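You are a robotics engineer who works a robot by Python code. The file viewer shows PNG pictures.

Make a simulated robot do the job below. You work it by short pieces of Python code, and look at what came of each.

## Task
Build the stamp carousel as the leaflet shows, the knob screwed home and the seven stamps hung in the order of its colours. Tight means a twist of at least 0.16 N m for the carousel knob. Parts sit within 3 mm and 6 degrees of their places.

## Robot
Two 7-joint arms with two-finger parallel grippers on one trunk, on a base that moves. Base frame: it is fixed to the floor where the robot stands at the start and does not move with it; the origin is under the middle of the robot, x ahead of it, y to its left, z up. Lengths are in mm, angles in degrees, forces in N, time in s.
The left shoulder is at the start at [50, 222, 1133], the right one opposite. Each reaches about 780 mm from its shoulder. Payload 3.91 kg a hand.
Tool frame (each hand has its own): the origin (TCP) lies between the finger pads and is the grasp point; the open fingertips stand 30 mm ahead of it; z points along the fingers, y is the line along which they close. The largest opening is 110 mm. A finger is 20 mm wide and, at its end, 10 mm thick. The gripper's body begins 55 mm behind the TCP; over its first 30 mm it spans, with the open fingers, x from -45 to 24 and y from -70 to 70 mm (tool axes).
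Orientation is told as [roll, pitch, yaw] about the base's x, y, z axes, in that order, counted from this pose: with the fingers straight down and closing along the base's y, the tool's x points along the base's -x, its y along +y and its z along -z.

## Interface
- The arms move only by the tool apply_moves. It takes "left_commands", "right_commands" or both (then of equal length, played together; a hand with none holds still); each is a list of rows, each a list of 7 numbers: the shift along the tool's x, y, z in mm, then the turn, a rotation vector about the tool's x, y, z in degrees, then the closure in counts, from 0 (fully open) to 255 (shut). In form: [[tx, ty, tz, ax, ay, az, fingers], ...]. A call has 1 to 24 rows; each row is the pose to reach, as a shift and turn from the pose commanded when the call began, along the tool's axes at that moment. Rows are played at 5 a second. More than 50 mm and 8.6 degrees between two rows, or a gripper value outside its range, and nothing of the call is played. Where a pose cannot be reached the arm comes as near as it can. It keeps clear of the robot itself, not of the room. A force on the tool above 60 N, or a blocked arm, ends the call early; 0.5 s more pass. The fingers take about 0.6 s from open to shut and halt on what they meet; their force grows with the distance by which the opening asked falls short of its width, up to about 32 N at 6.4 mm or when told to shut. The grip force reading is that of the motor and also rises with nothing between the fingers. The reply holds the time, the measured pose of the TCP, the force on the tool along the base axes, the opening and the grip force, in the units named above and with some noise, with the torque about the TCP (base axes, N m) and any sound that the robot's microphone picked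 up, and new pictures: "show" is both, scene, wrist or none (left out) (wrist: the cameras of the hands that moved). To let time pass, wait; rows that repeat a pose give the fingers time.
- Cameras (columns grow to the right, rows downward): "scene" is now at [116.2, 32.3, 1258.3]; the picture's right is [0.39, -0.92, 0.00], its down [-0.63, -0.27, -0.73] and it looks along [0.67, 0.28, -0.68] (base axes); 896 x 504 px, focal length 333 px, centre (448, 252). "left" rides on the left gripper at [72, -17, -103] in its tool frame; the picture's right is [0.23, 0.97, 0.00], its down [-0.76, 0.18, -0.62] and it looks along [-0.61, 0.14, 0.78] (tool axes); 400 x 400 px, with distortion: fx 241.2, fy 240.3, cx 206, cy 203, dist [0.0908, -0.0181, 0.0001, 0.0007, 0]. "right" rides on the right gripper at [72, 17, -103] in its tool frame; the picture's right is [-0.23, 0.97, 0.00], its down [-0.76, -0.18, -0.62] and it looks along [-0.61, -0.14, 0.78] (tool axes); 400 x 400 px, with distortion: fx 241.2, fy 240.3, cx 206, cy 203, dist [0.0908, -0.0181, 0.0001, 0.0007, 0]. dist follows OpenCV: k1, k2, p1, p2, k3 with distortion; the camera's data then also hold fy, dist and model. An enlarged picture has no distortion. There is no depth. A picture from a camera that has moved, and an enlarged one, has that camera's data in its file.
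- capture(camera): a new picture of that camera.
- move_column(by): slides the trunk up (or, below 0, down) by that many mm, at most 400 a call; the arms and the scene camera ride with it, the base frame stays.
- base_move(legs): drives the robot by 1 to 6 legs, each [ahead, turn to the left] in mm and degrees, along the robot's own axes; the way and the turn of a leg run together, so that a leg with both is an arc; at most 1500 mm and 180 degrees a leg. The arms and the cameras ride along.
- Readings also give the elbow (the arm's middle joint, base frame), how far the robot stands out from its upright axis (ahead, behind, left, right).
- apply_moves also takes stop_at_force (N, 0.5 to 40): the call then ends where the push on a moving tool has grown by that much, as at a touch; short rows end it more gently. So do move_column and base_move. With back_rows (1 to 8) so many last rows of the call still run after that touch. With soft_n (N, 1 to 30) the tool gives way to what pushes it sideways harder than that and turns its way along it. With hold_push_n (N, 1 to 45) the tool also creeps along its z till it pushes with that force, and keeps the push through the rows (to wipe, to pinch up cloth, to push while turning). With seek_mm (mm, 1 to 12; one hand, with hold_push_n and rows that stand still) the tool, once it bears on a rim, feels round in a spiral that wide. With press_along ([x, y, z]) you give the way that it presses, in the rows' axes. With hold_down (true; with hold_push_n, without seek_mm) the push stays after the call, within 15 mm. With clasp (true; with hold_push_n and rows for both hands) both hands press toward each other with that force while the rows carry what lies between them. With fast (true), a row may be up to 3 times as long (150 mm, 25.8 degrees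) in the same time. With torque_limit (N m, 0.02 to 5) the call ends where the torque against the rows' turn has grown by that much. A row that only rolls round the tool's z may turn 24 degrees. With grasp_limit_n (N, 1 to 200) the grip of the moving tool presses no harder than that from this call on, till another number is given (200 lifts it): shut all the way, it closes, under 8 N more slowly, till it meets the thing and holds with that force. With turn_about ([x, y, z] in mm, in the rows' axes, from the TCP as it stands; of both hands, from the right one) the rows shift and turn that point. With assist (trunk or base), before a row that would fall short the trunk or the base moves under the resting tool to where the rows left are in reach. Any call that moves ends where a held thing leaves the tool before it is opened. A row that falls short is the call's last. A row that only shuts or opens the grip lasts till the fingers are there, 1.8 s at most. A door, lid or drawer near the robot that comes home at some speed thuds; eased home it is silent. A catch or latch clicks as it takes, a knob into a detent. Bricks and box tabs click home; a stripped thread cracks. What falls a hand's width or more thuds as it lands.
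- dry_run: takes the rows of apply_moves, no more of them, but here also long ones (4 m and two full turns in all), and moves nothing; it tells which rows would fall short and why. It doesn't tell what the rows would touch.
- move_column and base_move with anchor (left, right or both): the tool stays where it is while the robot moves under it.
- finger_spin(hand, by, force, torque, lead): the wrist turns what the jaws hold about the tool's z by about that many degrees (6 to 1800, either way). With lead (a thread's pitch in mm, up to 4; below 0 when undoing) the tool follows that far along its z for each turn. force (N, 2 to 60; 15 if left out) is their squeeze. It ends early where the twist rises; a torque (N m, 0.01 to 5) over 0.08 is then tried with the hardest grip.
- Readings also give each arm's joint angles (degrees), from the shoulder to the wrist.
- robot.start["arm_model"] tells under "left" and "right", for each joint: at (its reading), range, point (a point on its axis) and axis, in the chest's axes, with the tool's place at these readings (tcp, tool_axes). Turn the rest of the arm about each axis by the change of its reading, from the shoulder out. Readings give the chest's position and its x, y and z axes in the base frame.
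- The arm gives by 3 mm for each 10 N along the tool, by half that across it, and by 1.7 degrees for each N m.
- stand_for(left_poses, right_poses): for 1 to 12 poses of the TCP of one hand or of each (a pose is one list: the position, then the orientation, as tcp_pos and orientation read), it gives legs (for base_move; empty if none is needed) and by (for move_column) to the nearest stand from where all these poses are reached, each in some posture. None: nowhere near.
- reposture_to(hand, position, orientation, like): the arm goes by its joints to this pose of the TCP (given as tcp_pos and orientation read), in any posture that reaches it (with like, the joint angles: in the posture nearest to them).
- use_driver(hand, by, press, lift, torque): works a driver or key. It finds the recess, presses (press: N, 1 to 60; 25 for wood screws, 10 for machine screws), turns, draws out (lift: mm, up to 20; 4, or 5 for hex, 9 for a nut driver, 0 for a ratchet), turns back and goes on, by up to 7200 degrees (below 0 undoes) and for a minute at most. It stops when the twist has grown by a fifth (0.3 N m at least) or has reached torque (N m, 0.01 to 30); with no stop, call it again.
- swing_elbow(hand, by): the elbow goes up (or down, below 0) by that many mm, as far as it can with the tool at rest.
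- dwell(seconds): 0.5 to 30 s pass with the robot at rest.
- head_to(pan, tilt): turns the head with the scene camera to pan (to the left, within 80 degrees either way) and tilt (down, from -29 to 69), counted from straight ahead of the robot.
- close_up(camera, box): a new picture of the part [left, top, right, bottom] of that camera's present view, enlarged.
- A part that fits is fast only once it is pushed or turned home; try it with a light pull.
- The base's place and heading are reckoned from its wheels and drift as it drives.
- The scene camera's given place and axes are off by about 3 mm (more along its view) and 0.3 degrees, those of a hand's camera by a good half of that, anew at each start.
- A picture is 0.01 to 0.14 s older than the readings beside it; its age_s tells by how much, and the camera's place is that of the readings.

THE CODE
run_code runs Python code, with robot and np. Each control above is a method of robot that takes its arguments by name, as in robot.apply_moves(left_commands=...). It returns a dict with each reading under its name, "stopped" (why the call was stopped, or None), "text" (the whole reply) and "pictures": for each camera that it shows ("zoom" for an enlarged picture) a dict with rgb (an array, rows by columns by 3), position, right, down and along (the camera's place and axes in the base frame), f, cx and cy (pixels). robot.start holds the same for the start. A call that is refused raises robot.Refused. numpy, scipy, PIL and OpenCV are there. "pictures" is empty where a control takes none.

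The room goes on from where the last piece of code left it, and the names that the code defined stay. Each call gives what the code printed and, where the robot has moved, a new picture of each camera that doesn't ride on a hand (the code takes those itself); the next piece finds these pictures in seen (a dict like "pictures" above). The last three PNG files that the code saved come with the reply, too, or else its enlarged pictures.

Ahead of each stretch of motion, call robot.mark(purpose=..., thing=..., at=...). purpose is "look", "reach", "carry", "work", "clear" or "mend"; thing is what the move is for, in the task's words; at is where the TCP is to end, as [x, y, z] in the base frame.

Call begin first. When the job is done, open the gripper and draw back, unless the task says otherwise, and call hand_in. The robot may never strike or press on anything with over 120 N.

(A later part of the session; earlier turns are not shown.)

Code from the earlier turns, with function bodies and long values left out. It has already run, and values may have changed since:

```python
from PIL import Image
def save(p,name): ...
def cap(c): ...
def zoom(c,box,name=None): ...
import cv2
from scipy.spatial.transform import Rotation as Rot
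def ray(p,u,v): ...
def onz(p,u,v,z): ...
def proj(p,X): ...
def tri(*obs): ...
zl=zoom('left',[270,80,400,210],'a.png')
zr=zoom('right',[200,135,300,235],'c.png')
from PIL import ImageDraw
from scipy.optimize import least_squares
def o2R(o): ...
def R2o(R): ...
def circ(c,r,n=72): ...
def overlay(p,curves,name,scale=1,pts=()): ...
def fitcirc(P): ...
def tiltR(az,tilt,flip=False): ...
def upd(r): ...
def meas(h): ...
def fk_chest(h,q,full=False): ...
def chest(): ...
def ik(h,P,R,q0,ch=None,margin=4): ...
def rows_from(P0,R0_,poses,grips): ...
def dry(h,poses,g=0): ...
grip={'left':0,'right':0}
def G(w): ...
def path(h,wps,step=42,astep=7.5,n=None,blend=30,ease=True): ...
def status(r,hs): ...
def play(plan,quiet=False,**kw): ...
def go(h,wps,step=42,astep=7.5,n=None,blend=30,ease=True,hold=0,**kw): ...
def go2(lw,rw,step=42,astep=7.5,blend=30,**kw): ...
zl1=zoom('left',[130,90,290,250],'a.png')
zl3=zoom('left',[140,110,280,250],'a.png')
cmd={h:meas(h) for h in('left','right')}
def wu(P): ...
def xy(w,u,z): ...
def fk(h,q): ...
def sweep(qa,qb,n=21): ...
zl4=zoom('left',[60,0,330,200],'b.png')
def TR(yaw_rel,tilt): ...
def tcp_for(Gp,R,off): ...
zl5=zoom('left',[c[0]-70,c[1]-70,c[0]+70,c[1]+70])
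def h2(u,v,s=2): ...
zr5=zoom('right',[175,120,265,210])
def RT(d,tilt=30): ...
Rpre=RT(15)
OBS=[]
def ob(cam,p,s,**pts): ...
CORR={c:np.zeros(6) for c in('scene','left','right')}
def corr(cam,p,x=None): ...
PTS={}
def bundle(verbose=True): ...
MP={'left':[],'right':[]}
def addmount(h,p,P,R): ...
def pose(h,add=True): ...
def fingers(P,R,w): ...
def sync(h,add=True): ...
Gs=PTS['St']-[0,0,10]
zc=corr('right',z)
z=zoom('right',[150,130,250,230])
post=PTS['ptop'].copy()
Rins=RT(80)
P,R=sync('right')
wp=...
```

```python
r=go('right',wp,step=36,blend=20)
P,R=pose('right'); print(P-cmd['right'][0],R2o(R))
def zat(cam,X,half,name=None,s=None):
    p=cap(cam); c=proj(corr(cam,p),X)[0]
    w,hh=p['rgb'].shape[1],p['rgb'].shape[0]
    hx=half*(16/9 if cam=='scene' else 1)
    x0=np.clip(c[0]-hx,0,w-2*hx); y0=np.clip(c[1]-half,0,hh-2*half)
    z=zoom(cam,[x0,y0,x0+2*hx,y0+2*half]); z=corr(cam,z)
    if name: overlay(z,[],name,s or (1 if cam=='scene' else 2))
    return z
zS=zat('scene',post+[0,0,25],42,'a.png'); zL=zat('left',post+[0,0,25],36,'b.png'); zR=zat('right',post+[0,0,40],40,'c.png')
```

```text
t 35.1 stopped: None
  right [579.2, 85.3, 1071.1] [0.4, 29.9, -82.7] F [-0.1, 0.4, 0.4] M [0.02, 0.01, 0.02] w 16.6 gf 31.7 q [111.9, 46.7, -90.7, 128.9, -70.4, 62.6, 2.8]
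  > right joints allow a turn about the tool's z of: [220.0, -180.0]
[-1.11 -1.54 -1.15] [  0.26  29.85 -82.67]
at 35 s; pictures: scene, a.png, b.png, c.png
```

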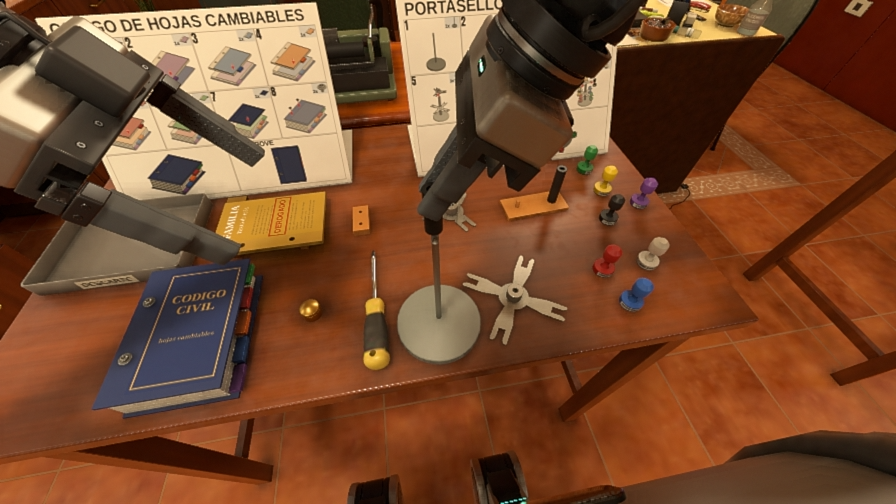

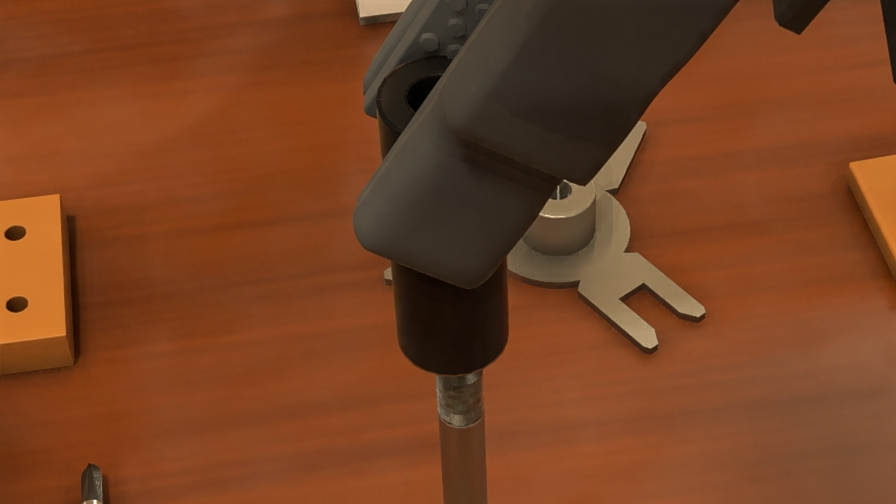

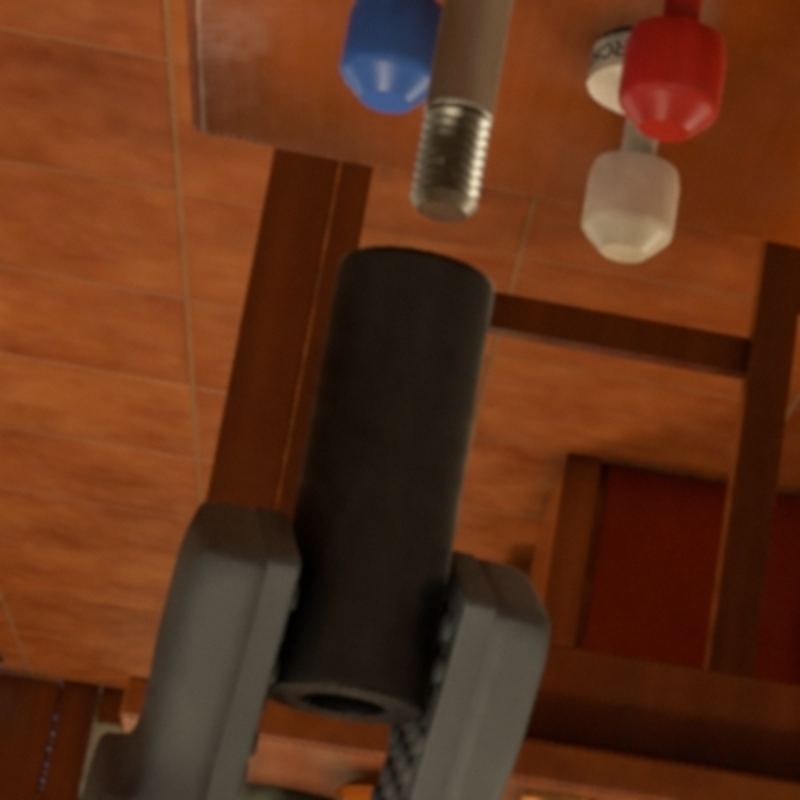

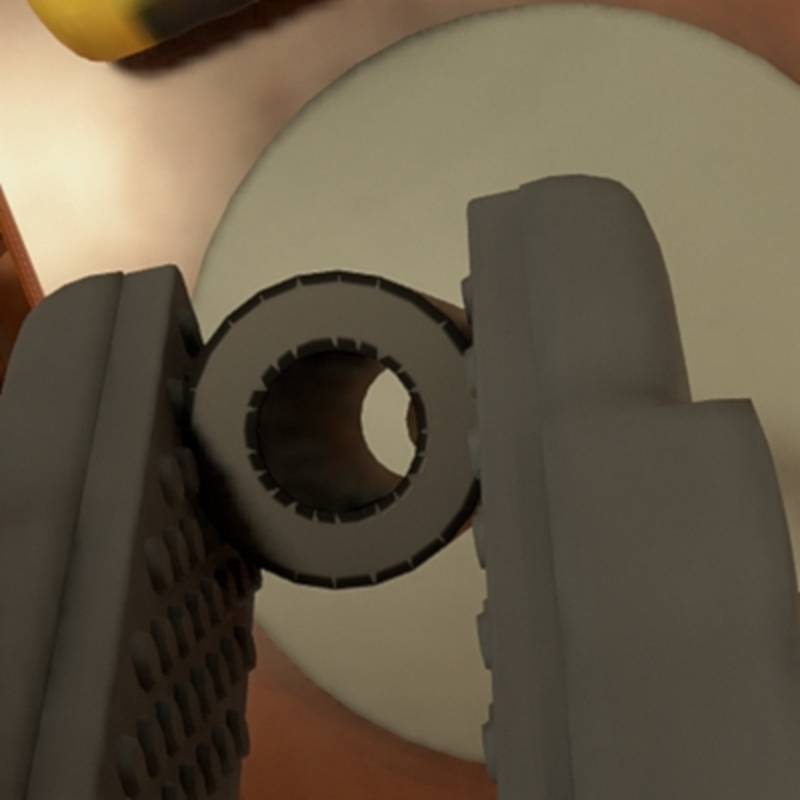

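```python
from scipy.ndimage import map_coordinates
def rect(p,C,zlo,zhi,half=20,k=12,marks=(4,),gamma=0.7):
    v=np.array(C,float)-p['position']; v[2]=0; v/=np.linalg.norm(v); e=np.array([v[1],-v[0],0])  # picture right
    a=np.arange(-half,half,1/k); zz=np.arange(zhi,zlo,-1/k)
    X=np.array([C[0],C[1],0])+a[None,:,None]*e+zz[:,None,None]*np.array([0,0,1.])
    uv=proj(p,X.reshape(-1,3)).reshape(len(zz),len(a),2)
    im=cv2.remap(p['rgb'],uv[...,0].astype(np.float32),uv[...,1].astype(np.float32),cv2.INTER_CUBIC)
    raw=im.copy(); im=(255*(im/255.)**gamma).astype(np.uint8); I=Image.fromarray(im); d=ImageDraw.Draw(I)
    for m in marks:
        for s in(-1,1):
            x=(half+s*m)*k
            for y in range(0,len(zz),16): d.line([(x,y),(x,y+3)],fill=(0,255,255))
    for z in range(int(np.ceil(zlo/10)*10),int(zhi),10):
        y=(zhi-z)*k; d.line([(0,y),(12,y)],fill=(255,255,0)); d.text((14,y-5),str(z),fill=(255,255,0))
    return dict(I=I,raw=raw.astype(float),a=a,zz=zz,e=e)
def edges(Rv,z0,z1,rad,win=3.0,c0=0):
    m=(Rv['zz']>=z0)&(Rv['zz']<=z1); prof=Rv['raw'][m].mean(0); a=Rv['a']
    g=np.linalg.norm(np.gradient(cv2.GaussianBlur(prof[None],(0,0),1.5)[0],axis=0),axis=1); out=[]
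    for s in(-1,1):
        w=np.where(np.abs(a-c0-s*rad)<win)[0]; i=w[np.argmax(g[w])]; j=slice(i-4,i+5); ww=np.clip(g[j]-0.5*g[i],0,None); out.append((a[j]*ww).sum()/ww.sum())
    return round((out[0]+out[1])/2,2),round(out[1]-out[0],2)
def side(views,name):
    Wd=sum(v['I'].width for v in views); I=Image.new('RGB',(Wd,views[0]['I'].height)); x=0
    for v in views: I.paste(v['I'],(x,0)); x+=v['I'].width
    I.save(name)
vS=rect(zS,post,975,1070,marks=(4,8.8)); vL=rect(zL,post,975,1070,marks=(4,8.8)); side([vS,vL],'a.png')
for v in(vS,vL): print(wu(v['e']),'post',edges(v,980,987,4,1.5),edges(v,992,998,4,1.5),'sleeve',[edges(v,z,z+5,8.8) for z in(1016,1022,1028,1034)])
```

```text
[-0.11 -0.99  0.  ] post (np.float64(0.2), np.float64(7.84)) (np.float64(0.07), np.float64(7.71)) sleeve [(np.float64(-0.51), np.float64(18.01)), (np.float64(-0.55), np.float64(17.98)), (np.float64(-0.72), np.float64(21.58)), (np.float64(0.2), np.float64(22.86))]
[-1. -0.  0.] post (np.float64(-0.14), np.float64(8.21)) (np.float64(-0.05), np.float64(7.83)) sleeve [(np.float64(1.42), np.float64(17.35)), (np.float64(2.25), np.float64(19.22)), (np.float64(2.21), np.float64(19.3)), (np.float64(1.25), np.float64(17.4))]
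at 35 s; pictures: a.png
```

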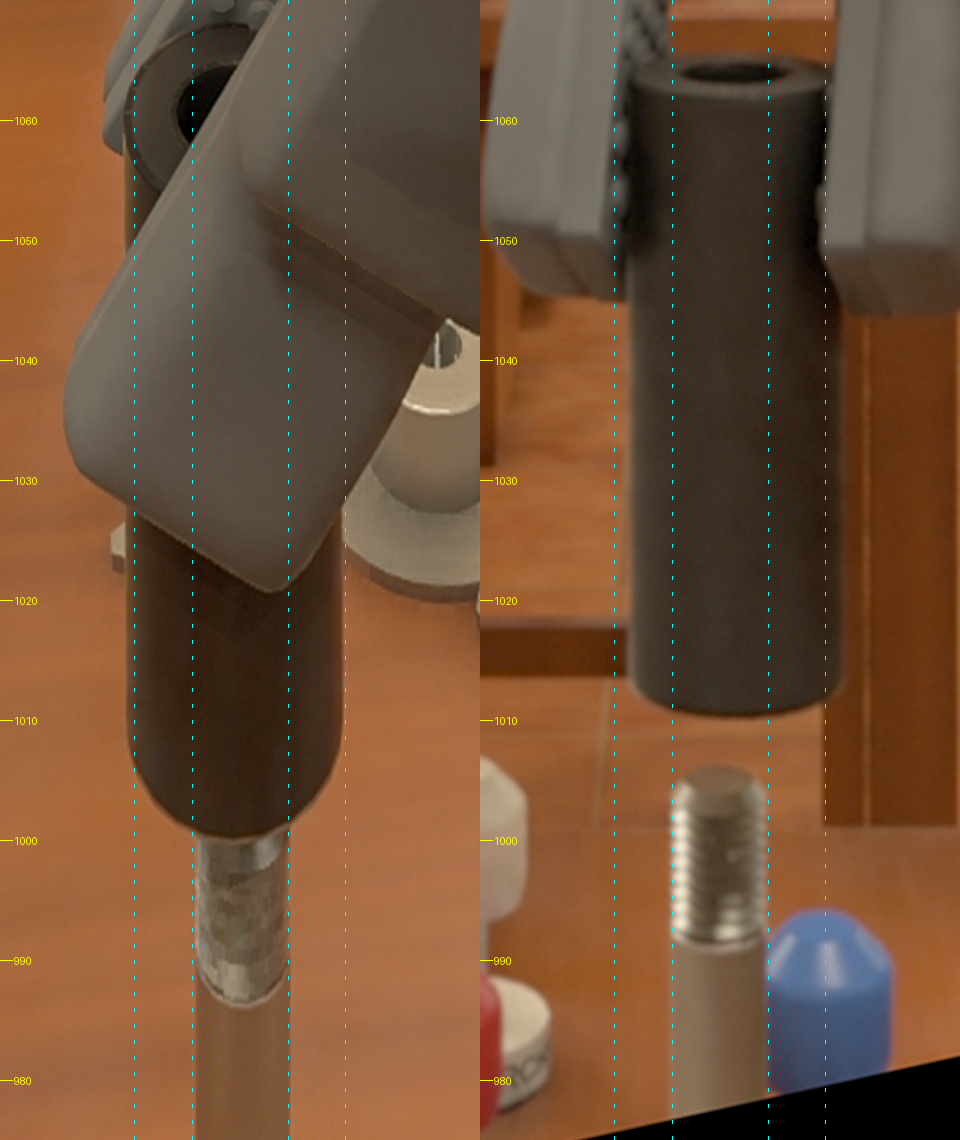

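```python
def rel(h,d,**kw):
    P,R=cmd[h]; return go(h,[(P+np.array(d,float),R,grip[h])],**kw)
r=rel('right',xy(1.5,-0.75,-7),n=2,ease=False)
P,R=pose('right'); print(P,R2o(R))
def check(zlo,zhi,zs,rad,zp=((980,987),(992,998)),half=20,k=12,hs=42,hl=36):
    global zS,zL,vS,vL
    mid=np.array([post[0],post[1],(zlo+zhi)/2])
    zS=zat('scene',mid,hs); zL=zat('left',mid,hl)
    vS=rect(zS,post,zlo,zhi,half,k,marks=(4,rad)); vL=rect(zL,post,zlo,zhi,half,k,marks=(4,rad)); side([vS,vL],'a.png')
    for v in(vS,vL): print(wu(v['e']),'post',[tuple(map(float,edges(v,*z,4,1.5))) for z in zp],'part',[tuple(map(float,edges(v,z,z+4,rad,1.8))) for z in zs])
check(975,1065,(1008,1014,1020,1030),8.9)
```

```text
t 35.8 stopped: None
  right [580.3, 85.4, 1064.1] [0.2, 29.8, -82.9] F [0.5, 0.3, 0.3] M [-0.02, 0.0, 0.03] w 16.6 gf 31.8 q [111.0, 46.8, -91.4, 129.0, -71.5, 62.0, 2.7]
  > right joints allow a turn about the tool's z of: [220.0, -180.0]
[ 581.43   85.54 1064.22] [  0.15  29.85 -82.9 ]
[-0.11 -0.99  0.  ] post [(0.17, 7.84), (0.31, 7.57)] part [(-0.33, 17.85), (-0.36, 17.83), (-0.36, 17.79), (0.44, 20.52)]
[-1. -0.  0.] post [(-0.19, 8.19), (-0.09, 7.82)] part [(-0.63, 17.44), (-0.92, 17.89), (-0.75, 17.51), (-0.82, 17.39)]
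at 36 s; pictures: scene, a.png
```

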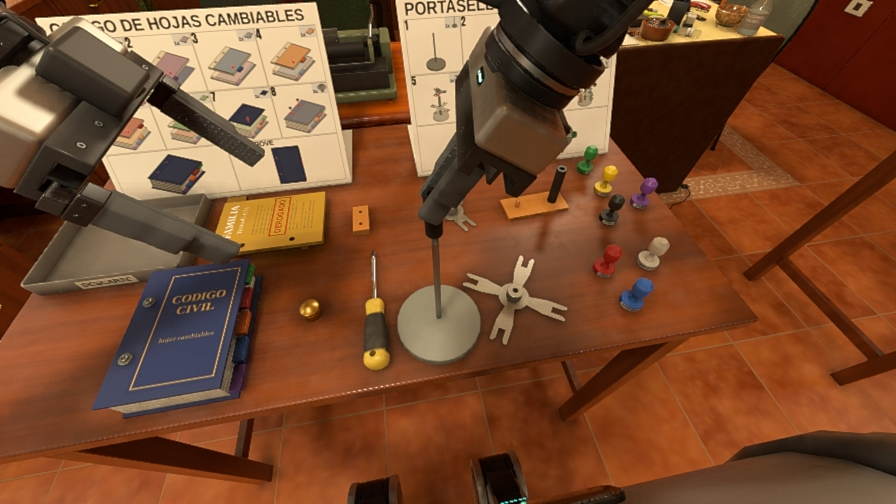

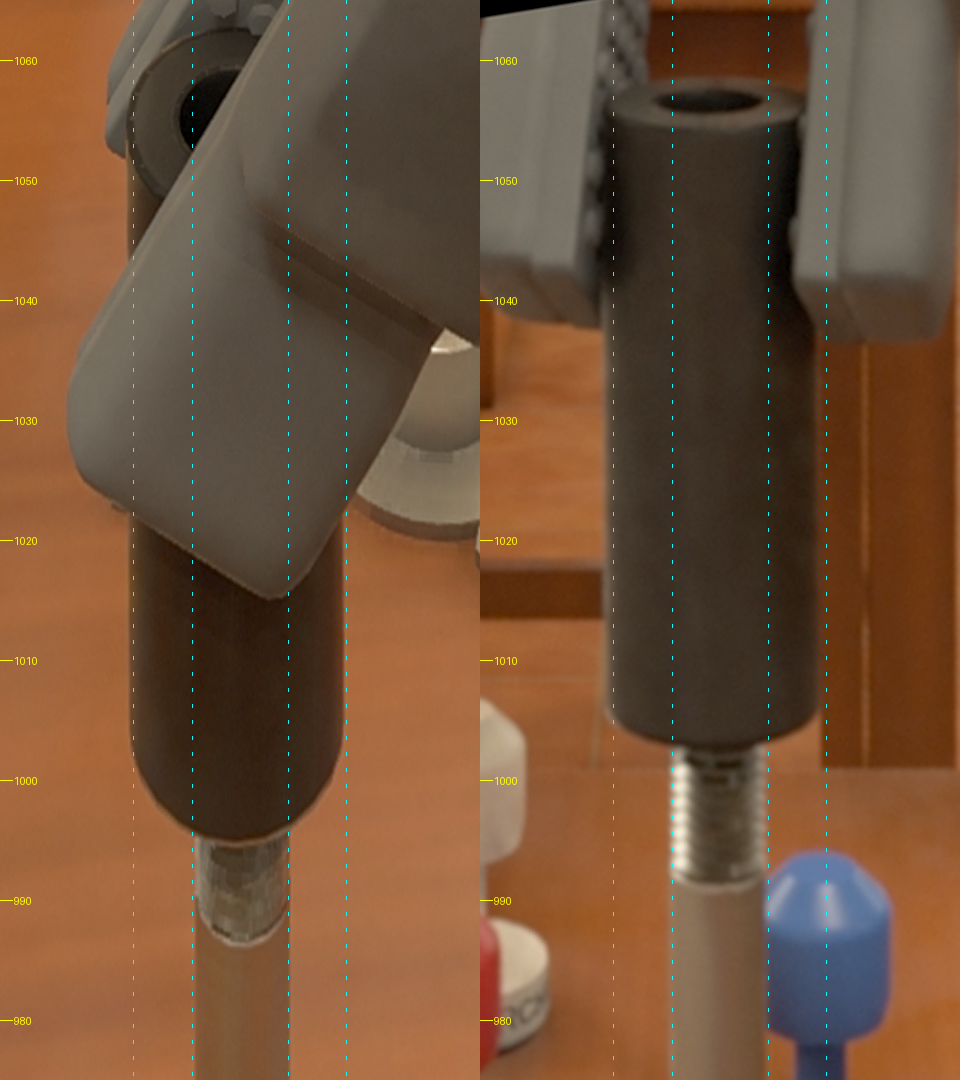

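```python
P,R=cmd['right']
r=go('right',[(P+xy(-0.4,-0.4,-2),R,255),(P+xy(-0.4,-0.4,-30),R,255)],n=7,blend=1,ease=False,stop_at_force=4)
print(pose('right')[0])
```

```text
t 37.3 stopped: stopped in row 5 (right hand): the force on the tool changed by as much as was asked; the commanded pose now lies on the row's line, as far along as the tool got
  right [581.3, 84.4, 1049.6] [0.2, 29.9, -82.9] F [-0.3, -1.4, 0.2] M [-0.01, 0.02, -0.01] w 16.6 gf 31.9 q [109.4, 47.1, -92.5, 130.0, -74.1, 60.7, 3.1]
  > right joints allow a turn about the tool's z of: [220.0, -170.0]
  > stopped in row 5 (right hand): the force on the tool changed by as much as was asked; the commanded pose now lies on the row's line, as far along as the tool got
[ 580.71   84.   1049.96]
at 37 s; pictures: scene
```

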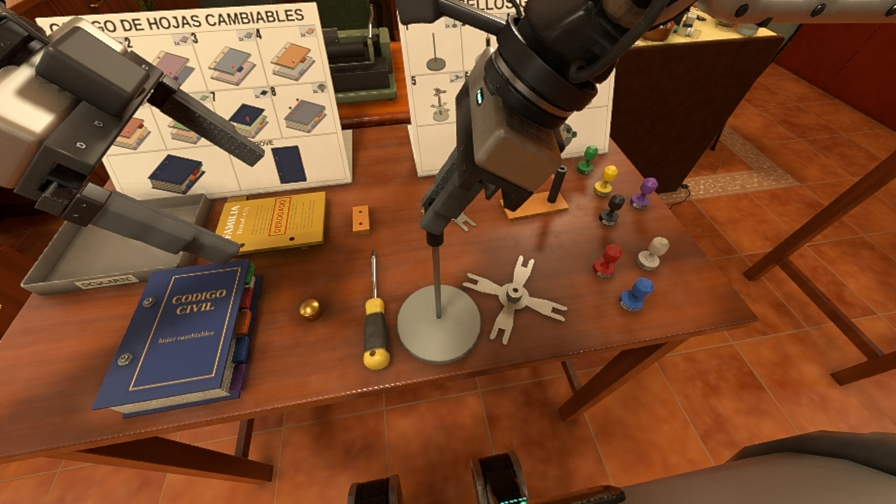

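```python
check(960,1050,(994,1000,1006,1015),8.9,zp=((965,970),(972,978)))
zR=zat('right',post+[0,0,30],40,'c.png')
```

```text
[-0.11 -0.99  0.  ] post [(0.13, 7.85), (0.13, 7.86)] part [(0.17, 17.84), (0.13, 17.8), (0.14, 17.89), (0.52, 18.95)]
[-1. -0.  0.] post [(-0.19, 7.97), (-0.23, 7.97)] part [(-0.8, 17.55), (-0.81, 17.4), (-0.91, 17.53), (-0.88, 17.2)]
at 37 s; pictures: a.png, c.png
```

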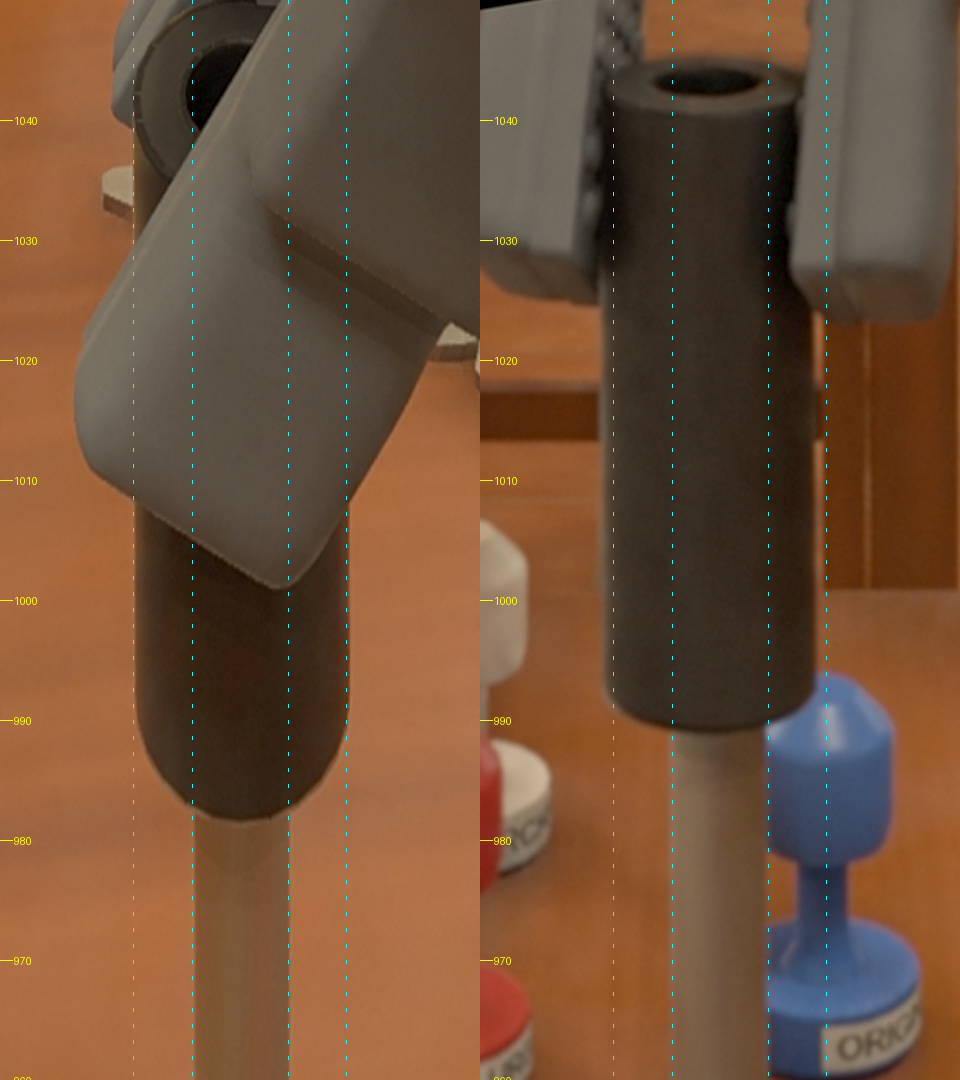

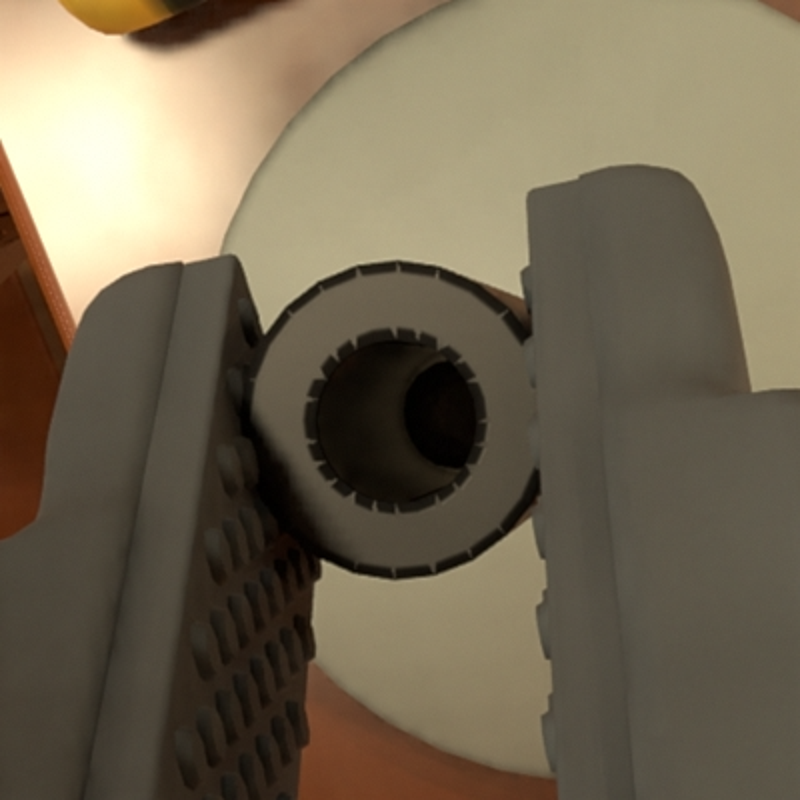

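```python
P,R=cmd['right']
r=play({'right':([(P+xy(-0.7,0,dz),R) for dz in(0.3,-2,-6,-11,-16,-21)],[255]*6)},stop_at_force=5)
print(pose('right')[0])
```

```text
t 39.0 stopped: None
  right [579.6, 83.0, 1030.0] [0.2, 29.9, -82.9] F [0.1, 0.1, 0.1] M [-0.02, 0.01, 0.01] w 16.6 gf 32.2 q [107.0, 47.5, -94.4, 131.4, -78.2, 58.7, 3.9]
  > right joints allow a turn about the tool's z of: [210.0, -170.0]
[ 579.63   83.06 1030.13]
at 39 s; pictures: scene
```

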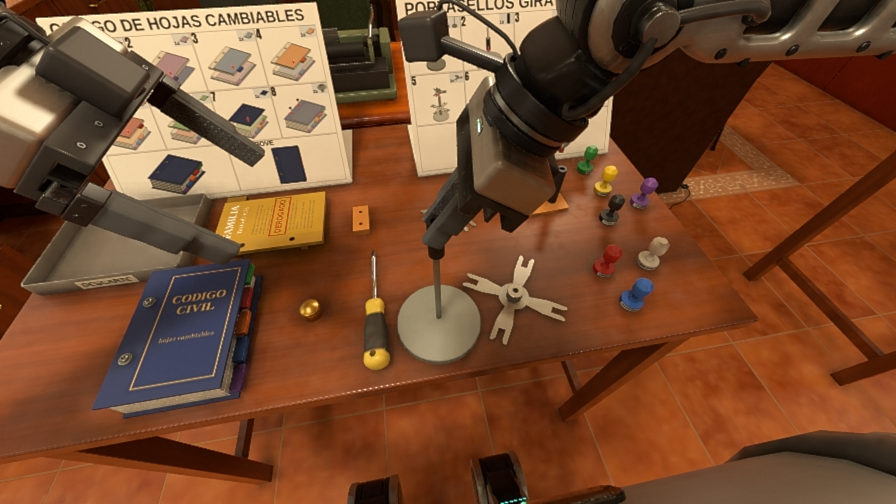

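```python
r=rel('right',[0,0,-137],n=14,ease=False,stop_at_force=6)
P,R=pose('right'); print(P,'cam',cap('right')['position'])
zL=zat('left',post+[0,0,-60],110,'b.png')
```

```text
t 45.0 stopped: None
  right [580.7, 84.4, 892.2] [0.3, 29.9, -82.9] F [0.1, 0.2, -0.3] M [0.01, 0.0, -0.02] w 16.6 gf 32.5 q [90.8, 45.4, -108.8, 130.4, -106.3, 46.3, 8.7]
  > right joints allow a turn about the tool's z of: [170.0, -210.0]
[580.21  83.59 892.5 ] cam [ 594.7   96.9 1018.7]
at 45 s; pictures: scene, b.png
```

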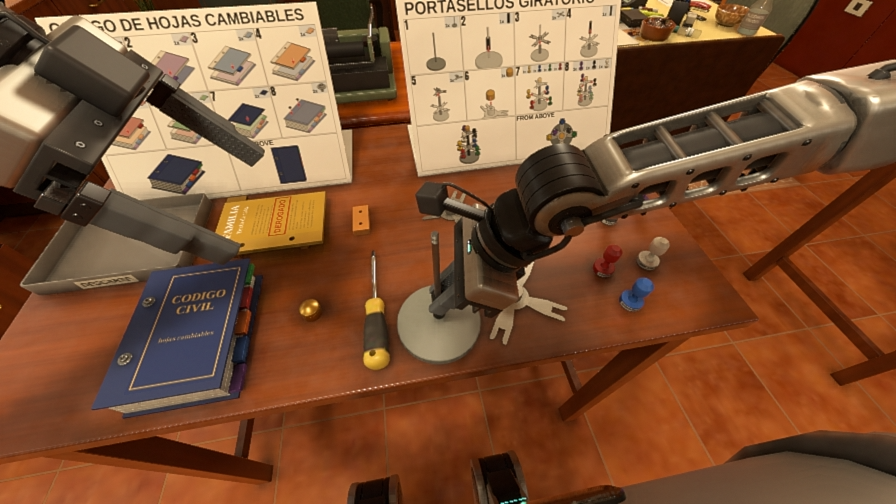

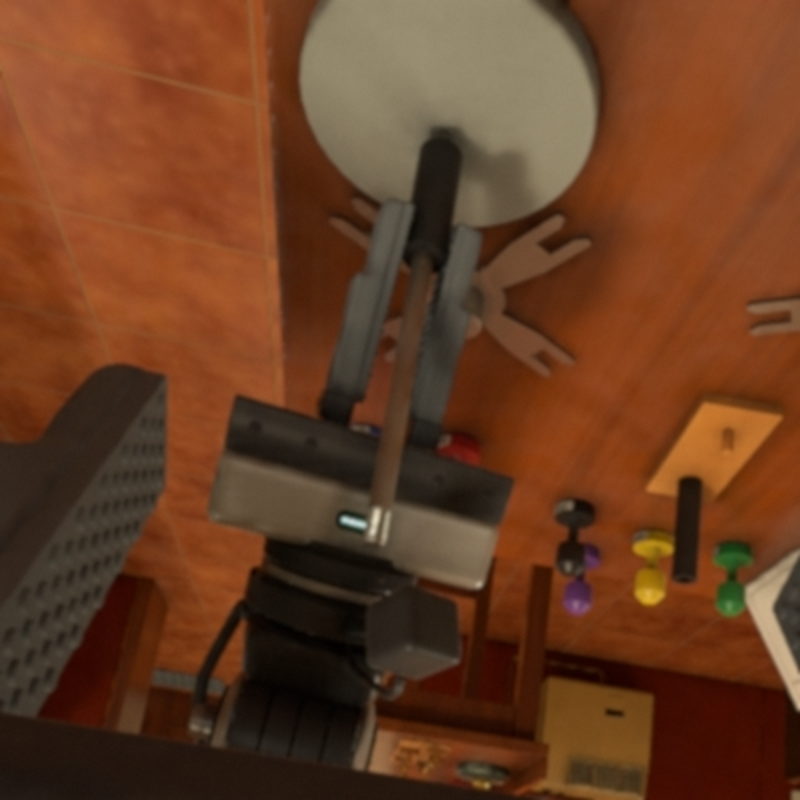

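```python
r=rel('right',[0,0,-8.5],n=2,ease=False,stop_at_force=3)
robot.mark(purpose='clear',thing='short sleeve',at=list(cmd['right'][0]+xy(0,-40,10)))
P,R=cmd['right']
r=go('right',[(P,R,G(40))],n=1,quiet=True)
Rs4=RT(88)
G4=PTS['h4']*[1,1,0]+[0,0,820.8]
robot.mark(purpose='reach',thing='big star (four forks)',at=list(tcp_for(G4,Rs4,20)))
r=go('right',[(P+xy(-5,-45,10),R,G(42)),(tcp_for(G4+[0,0,42],Rs4,20),Rs4,G(42))],step=30,blend=20)
zR=zat('right',PTS['h4'],110,'b.png'); zS=zat('scene',post*[1,1,0]+[0,0,850],55,'a.png')
```

```text
t 45.8 stopped: None
  right [579.1, 84.1, 883.6] [0.3, 29.9, -82.9] F [1.0, 1.3, 0.9] M [0.02, -0.06, -0.02] w 16.6 gf 32.0 q [89.5, 45.1, -109.2, 130.1, -108.2, 45.7, 9.2]
  > right joints allow a turn about the tool's z of: [170.0, -210.0]
t 48.0 stopped: None
  right [639.0, -23.8, 882.4] [0.0, 30.1, -75.0] F [0.1, -0.9, 0.3] M [0.03, -0.03, -0.01] w 41.3 gf 0.0 q [91.0, 66.7, -110.6, 123.0, -80.9, 48.5, -40.1]
  > right joints allow a turn about the tool's z of: [210.0, -130.0]
at 48 s; pictures: scene, b.png, a.png
```

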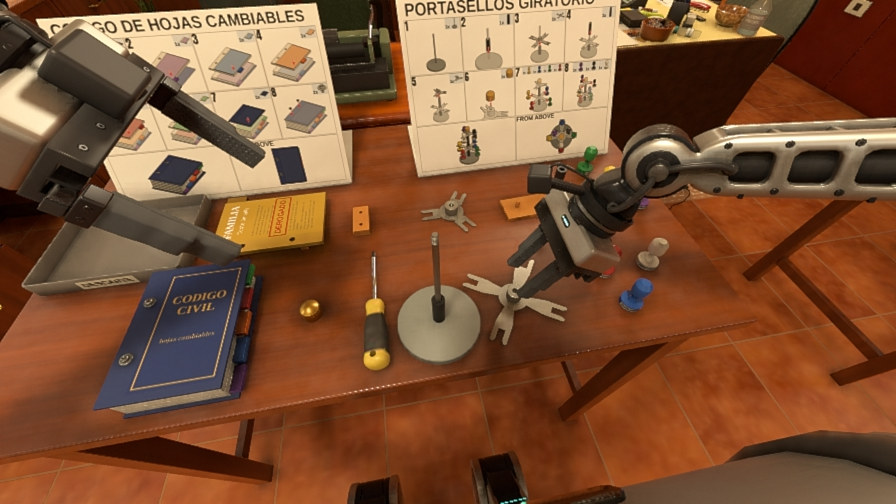

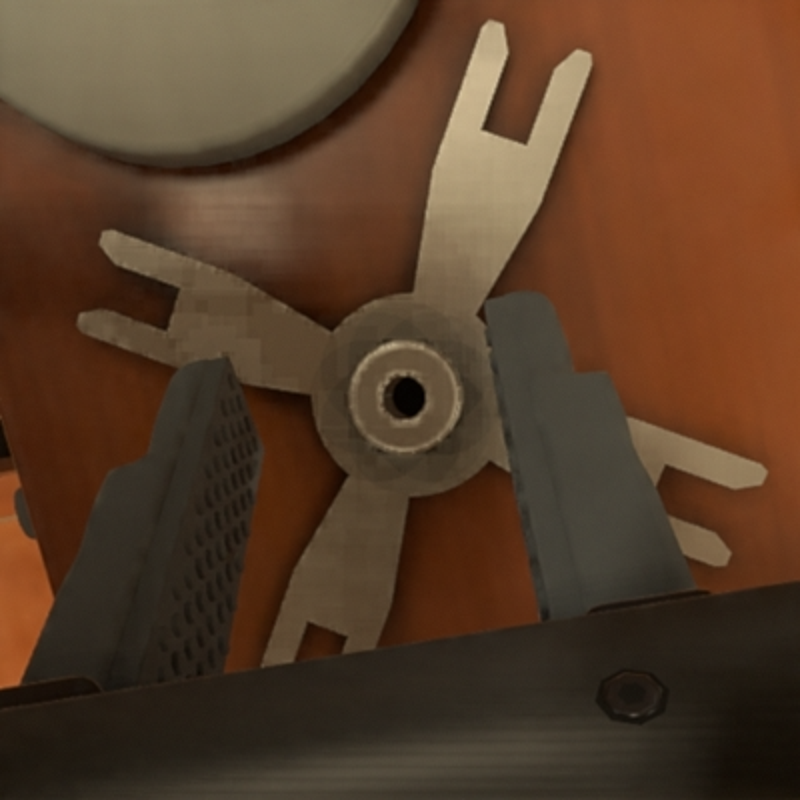

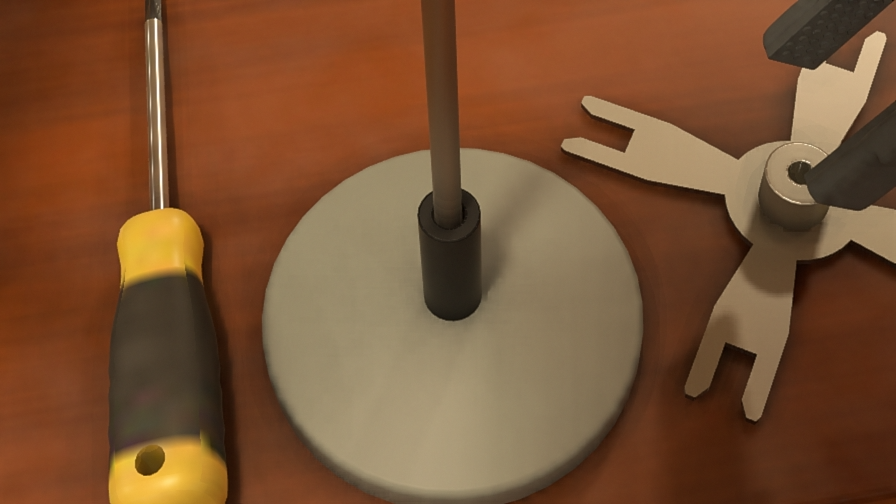

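```python
_corr=corr
def corr(cam,p,x=None):
    p=p.get('orig',p); q=_corr(cam,p,x); q['orig']=p; return q
def ob(cam,p,s,**pts):
    q={k:v for k,v in p.get('orig',p).items() if k!='rgb'}
    for n,uv in pts.items(): OBS.append((cam,q,*(h2(*uv,s) if s!=1 else uv),n))
zR=zat('right',PTS['h4'],110)
ob('right',zR,2,h4=(405,396),s4a=(528,146),s4b=(481,128),s4g=(180,288),s4h=(167,331),s4e=(348,636),s4f=(308,621))
bundle(False); print(CORR); zR=corr('right',zR)
for n in('h4','s4a','ptop','pfoot','Lt','h3'): print(n,wu(PTS[n]))
zp=PTS['s4a'][2]; hc=onz(zR,*h2(405,396),PTS['h4'][2]); print('hub',wu(hc))
for uv in [(528,146),(481,128),(492,19),(582,48),(508,54),(557,69),(108,229),(78,318),(405,293),(312,395)]:
    d=wu(onz(zR,*h2(*uv),zp)-hc); print(uv,round(np.hypot(*d[:2]),1),round(np.degrees(np.arctan2(d[1],d[0])),1))
print('hub dia',np.linalg.norm(onz(zR,*h2(349,396),822)-onz(zR,*h2(463,396),822)),'slot w',np.linalg.norm(onz(zR,*h2(528,146),zp)-onz(zR,*h2(481,128),zp)))
```

```text
{'scene': array([ 3.06, -1.18, -2.49, -0.15, -0.  ,  0.07]), 'left': array([-2.75,  1.2 ,  2.78,  0.02, -0.13, -0.12]), 'right': array([ 2.13,  2.02, -2.47,  0.04, -0.14,  0.  ])}
h4 [ 605.75 -198.82  822.38]
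s4a [ 642.33 -152.47  804.87]
ptop [ 581.01  -78.58 1003.49]
pfoot [580.59 -78.61 825.58]
Lt [ 792.41 -329.44  885.5 ]
h3 [ 802.8  -136.67  822.29]
hub [ 606.03 -198.71  822.38]
(528, 146) 58.6 51.6
(481, 128) 58.9 62.2
(492, 19) 80.6 64.8
(582, 48) 80.6 50.5
(508, 54) 74.6 61.0
(557, 69) 74.9 52.6
(108, 229) 79.9 138.4
(78, 318) 80.8 153.9
(405, 293) 22.7 80.9
(312, 395) 23.1 166.7
hub dia 23.94601740961369 slot w 10.890601187888276
at 48 s; pictures: 165_zoom.png
```

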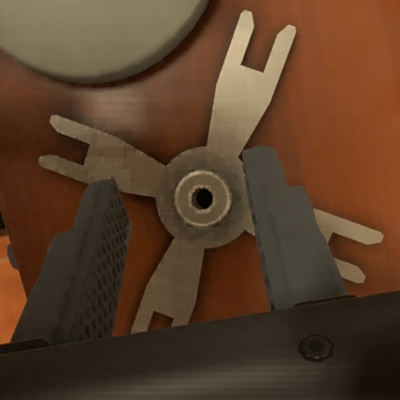

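```python
def dirv(a): return xy(np.cos(np.radians(a)),np.sin(np.radians(a)),0)
sync('right')
G4=hc*[1,1,0]+[0,0,820.8]+dirv(88)*1.5
r=go('right',[(tcp_for(G4,Rs4,20),Rs4,G(34))],n=4)
P,R=pose('right'); print(wu(P-cmd['right'][0]))
zS=zat('scene',hc,42,'a.png')
zR=zat('right',hc,50); overlay(zR,[],'b.png',2,pts=[P+R[:,2]*20])
```

```text
t 49.2 stopped: None
  right [640.5, -21.4, 838.7] [0.0, 30.1, -75.1] F [0.3, 0.1, -0.6] M [0.0, 0.0, 0.0] w 34.9 gf 0.1 q [85.1, 63.8, -112.5, 119.1, -84.7, 43.1, -41.5]
  > right joints allow a turn about the tool's z of: [210.0, -130.0]
[ 0.39 -0.38 -0.22]
at 49 s; pictures: scene, a.png, b.png
```

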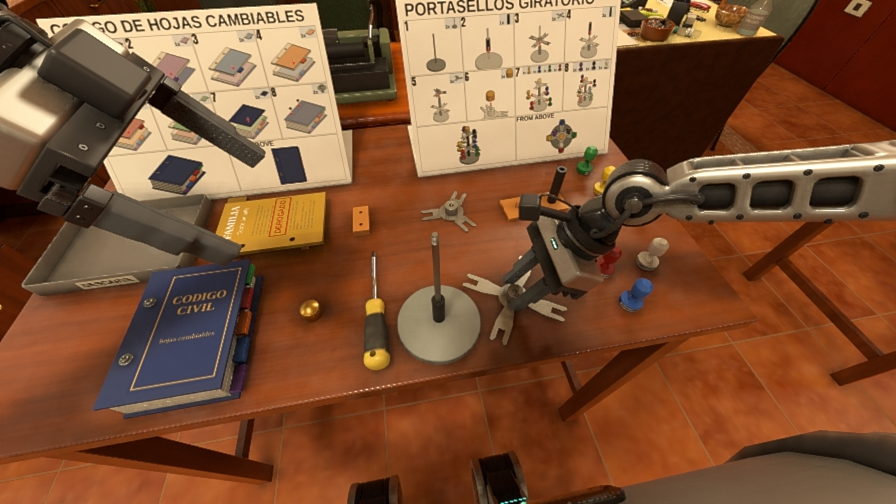

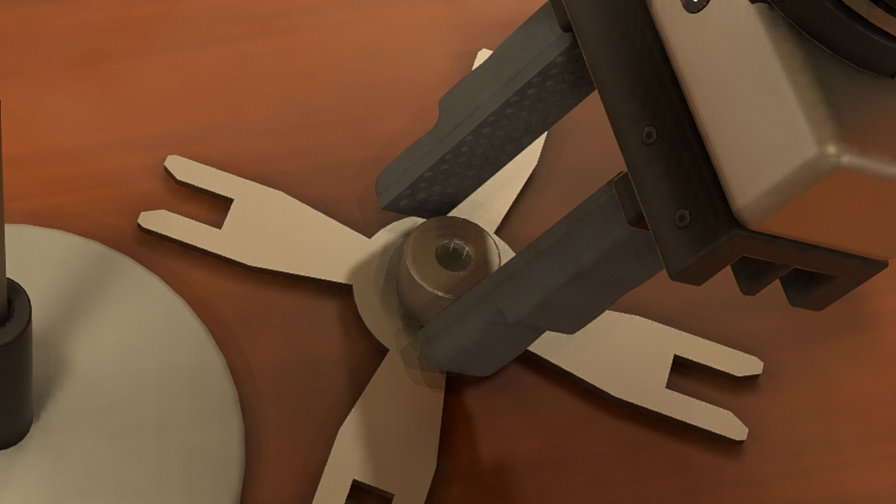

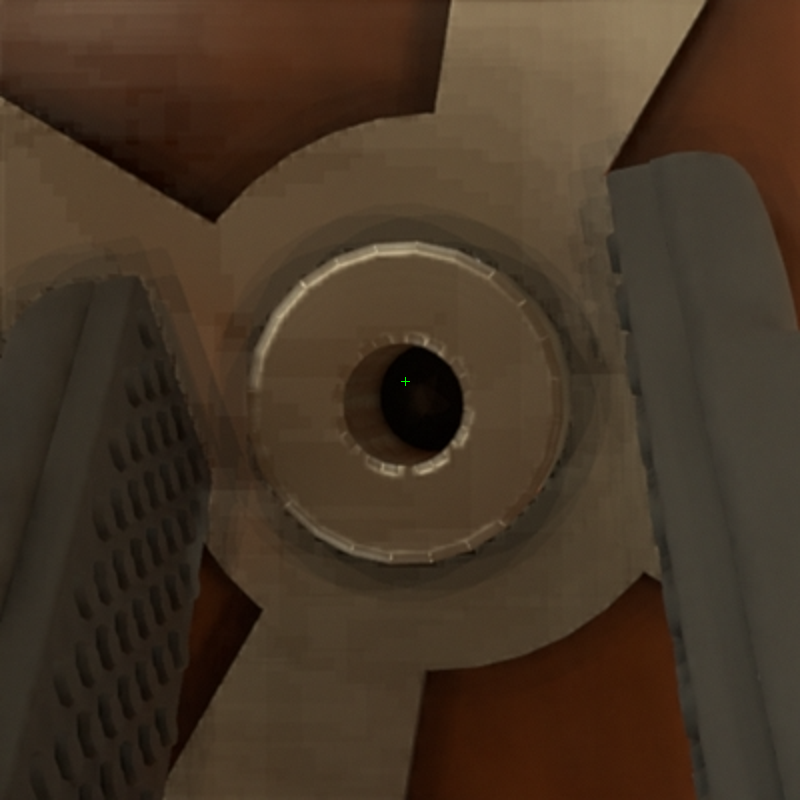

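```python
P,R=cmd['right']
r=go('right',[(P,R,255)],n=1,hold=1)
P,R=sync('right')
zR=zat('right',hc,50,'b.png')
post=PTS['ptop'].copy()
Rins=RT(76)
Hloc=R.T@(hc-P); print('hub top in tool',Hloc)
Hloc[1]=0
Pt=post+[0,0,28]-Rins@Hloc
robot.mark(purpose='carry',thing='big star (four forks)',at=list(Pt-[0,0,136]))
r=go('right',[(P+[0,0,80],R,255),(P+xy(-3,15,222),RT(82),255),(Pt+[0,0,14],Rins,255),(Pt,Rins,255)],step=36,blend=20)
P,R=pose('right'); print(wu(P-cmd['right'][0]),R2o(R))
zR=zat('right',P+R@Hloc,36,'c.png')
check(965,1045,(1016,1022),12,zp=((967,972),(975,980)),half=24,k=10)
```

```text
t 49.9 stopped: None
  right [640.7, -21.4, 838.6] [0.0, 30.1, -75.1] F [1.5, 0.0, 0.3] M [0.0, -0.02, -0.04] w 22.8 gf 31.9 q [85.0, 63.8, -112.5, 119.1, -84.8, 43.0, -41.4]
  > right joints allow a turn about the tool's z of: [210.0, -130.0]
hub top in tool [ 0.   -0.55 17.89]
t 52.5 stopped: None
  right [577.9, 87.8, 1047.0] [0.2, 29.6, -87.0] F [0.7, -0.3, -1.8] M [-0.01, 0.03, 0.04] w 22.8 gf 32.0 q [115.0, 45.9, -99.0, 131.7, -75.7, 56.2, 9.3]
  > right joints allow a turn about the tool's z of: [210.0, -180.0]
[ 0.46  1.05 -0.46] [  0.08  29.7  -87.  ]
[-0.11 -0.99  0.  ] post [(-0.02, 7.85), (-0.02, 7.86)] part [(-0.62, 26.1), (-1.47, 23.22)]
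[-1. -0.  0.] post [(-0.22, 8.05), (-0.24, 8.01)] part [(0.67, 24.01), (-0.73, 21.44)]
at 53 s; pictures: scene, b.png, c.png, a.png
```

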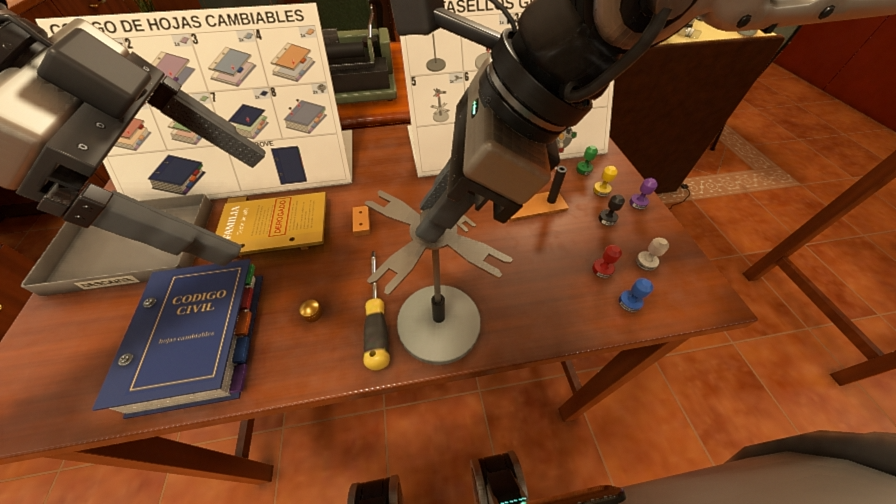

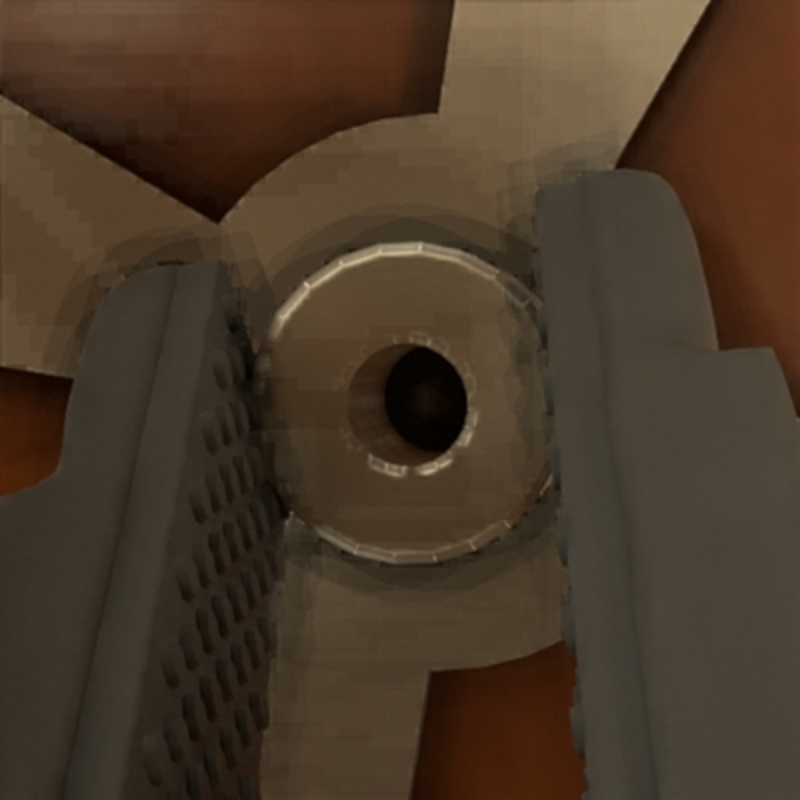

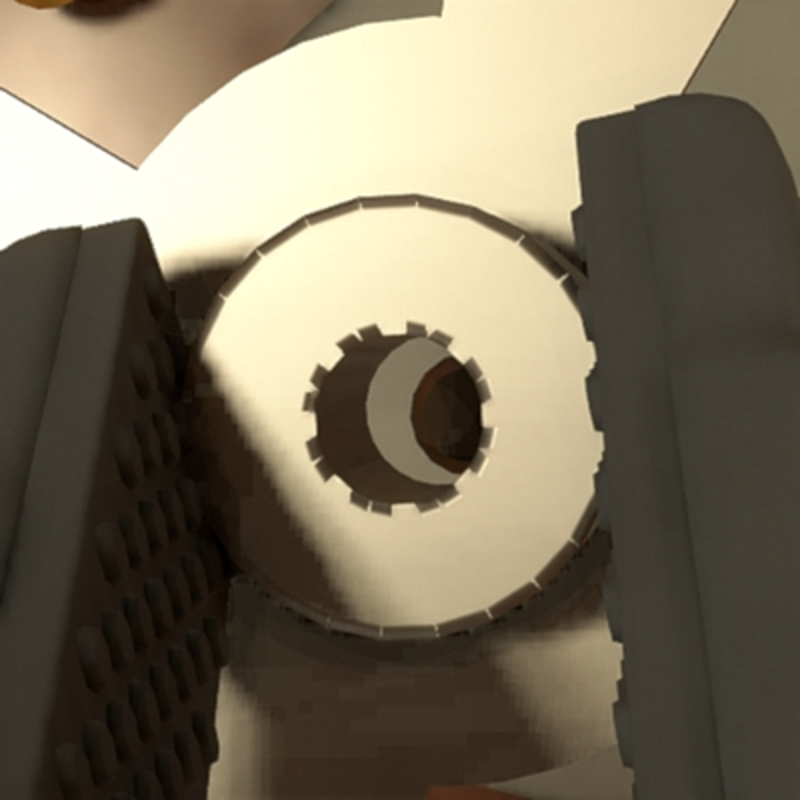

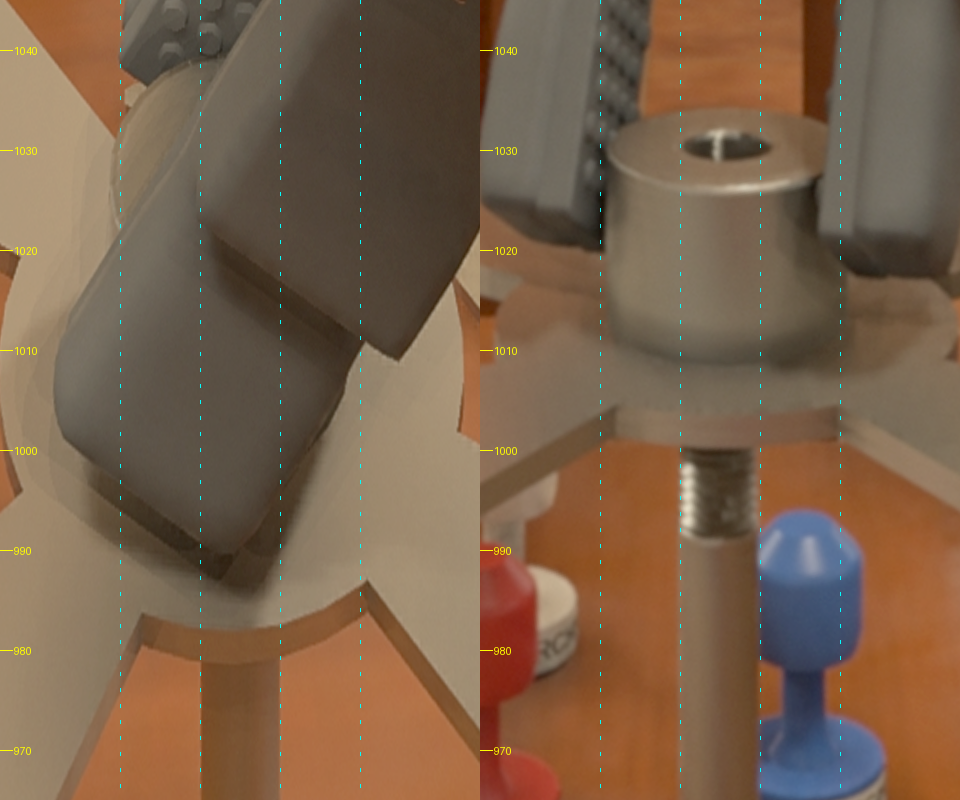

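```python
def cfit(p,uvs,z,s=2,r=None):
    Q=np.array([onz(p,*h2(*uv,s),z) for uv in uvs])
    if r is None: x,e=fitcirc(Q); return np.array([x[0],x[1],z]),round(x[2],2),round(e,2)
    c0=fitcirc(Q)[0][:2]; sol=least_squares(lambda c:np.hypot(Q[:,0]-c[0],Q[:,1]-c[1])-r,c0); return np.array([*sol.x,z]),r,round(np.abs(sol.fun).max(),2)
for n,uvs,z,r_ in [('top',[(316,418),(483,420),(398,334),(400,503)],1030.5,None),('bot',[(366,410),(385,358),(420,337),(390,464),(440,484)],1010.5,None),('tip',[(412,415),(425,378),(448,358),(425,450),(455,472)],1003,None)]:
    c,rr,e=cfit(zR,uvs,z,r=r_); print(n,wu(c),rr,e)
print(wu(post))
```

```text
top [ 580.78  -78.   1030.5 ] 4.52 0.01
bot [ 580.67  -78.09 1010.5 ] 4.54 0.02
tip [ 581.6   -79.13 1003.  ] 3.86 0.05
[ 581.01  -78.58 1003.49]
at 53 s; pictures: none, as the robot has not moved
```

```python
P,R=cmd['right']; d=xy(0.85,-1.0,0)
r=play({'right':([(P+d+[0,0,dz],R) for dz in(-2,-6,-10,-14,-18,-23,-28,-33)],[255]*8)},stop_at_force=4)
P,R=pose('right'); print(wu(P+R@Hloc))
zR=zat('right',P+R@Hloc,36,'c.png')
```

```text
t 54.5 stopped: None
  right [580.1, 85.5, 1013.4] [0.1, 29.6, -86.9] F [-0.2, -1.4, -1.6] M [0.0, -0.04, 0.0] w 22.8 gf 31.9 q [112.4, 45.9, -103.5, 133.1, -82.1, 52.4, 10.5]
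  > right joints allow a turn about the tool's z of: [200.0, -180.0]
[582.25 -78.75 996.55]
at 55 s; pictures: scene, c.png
```

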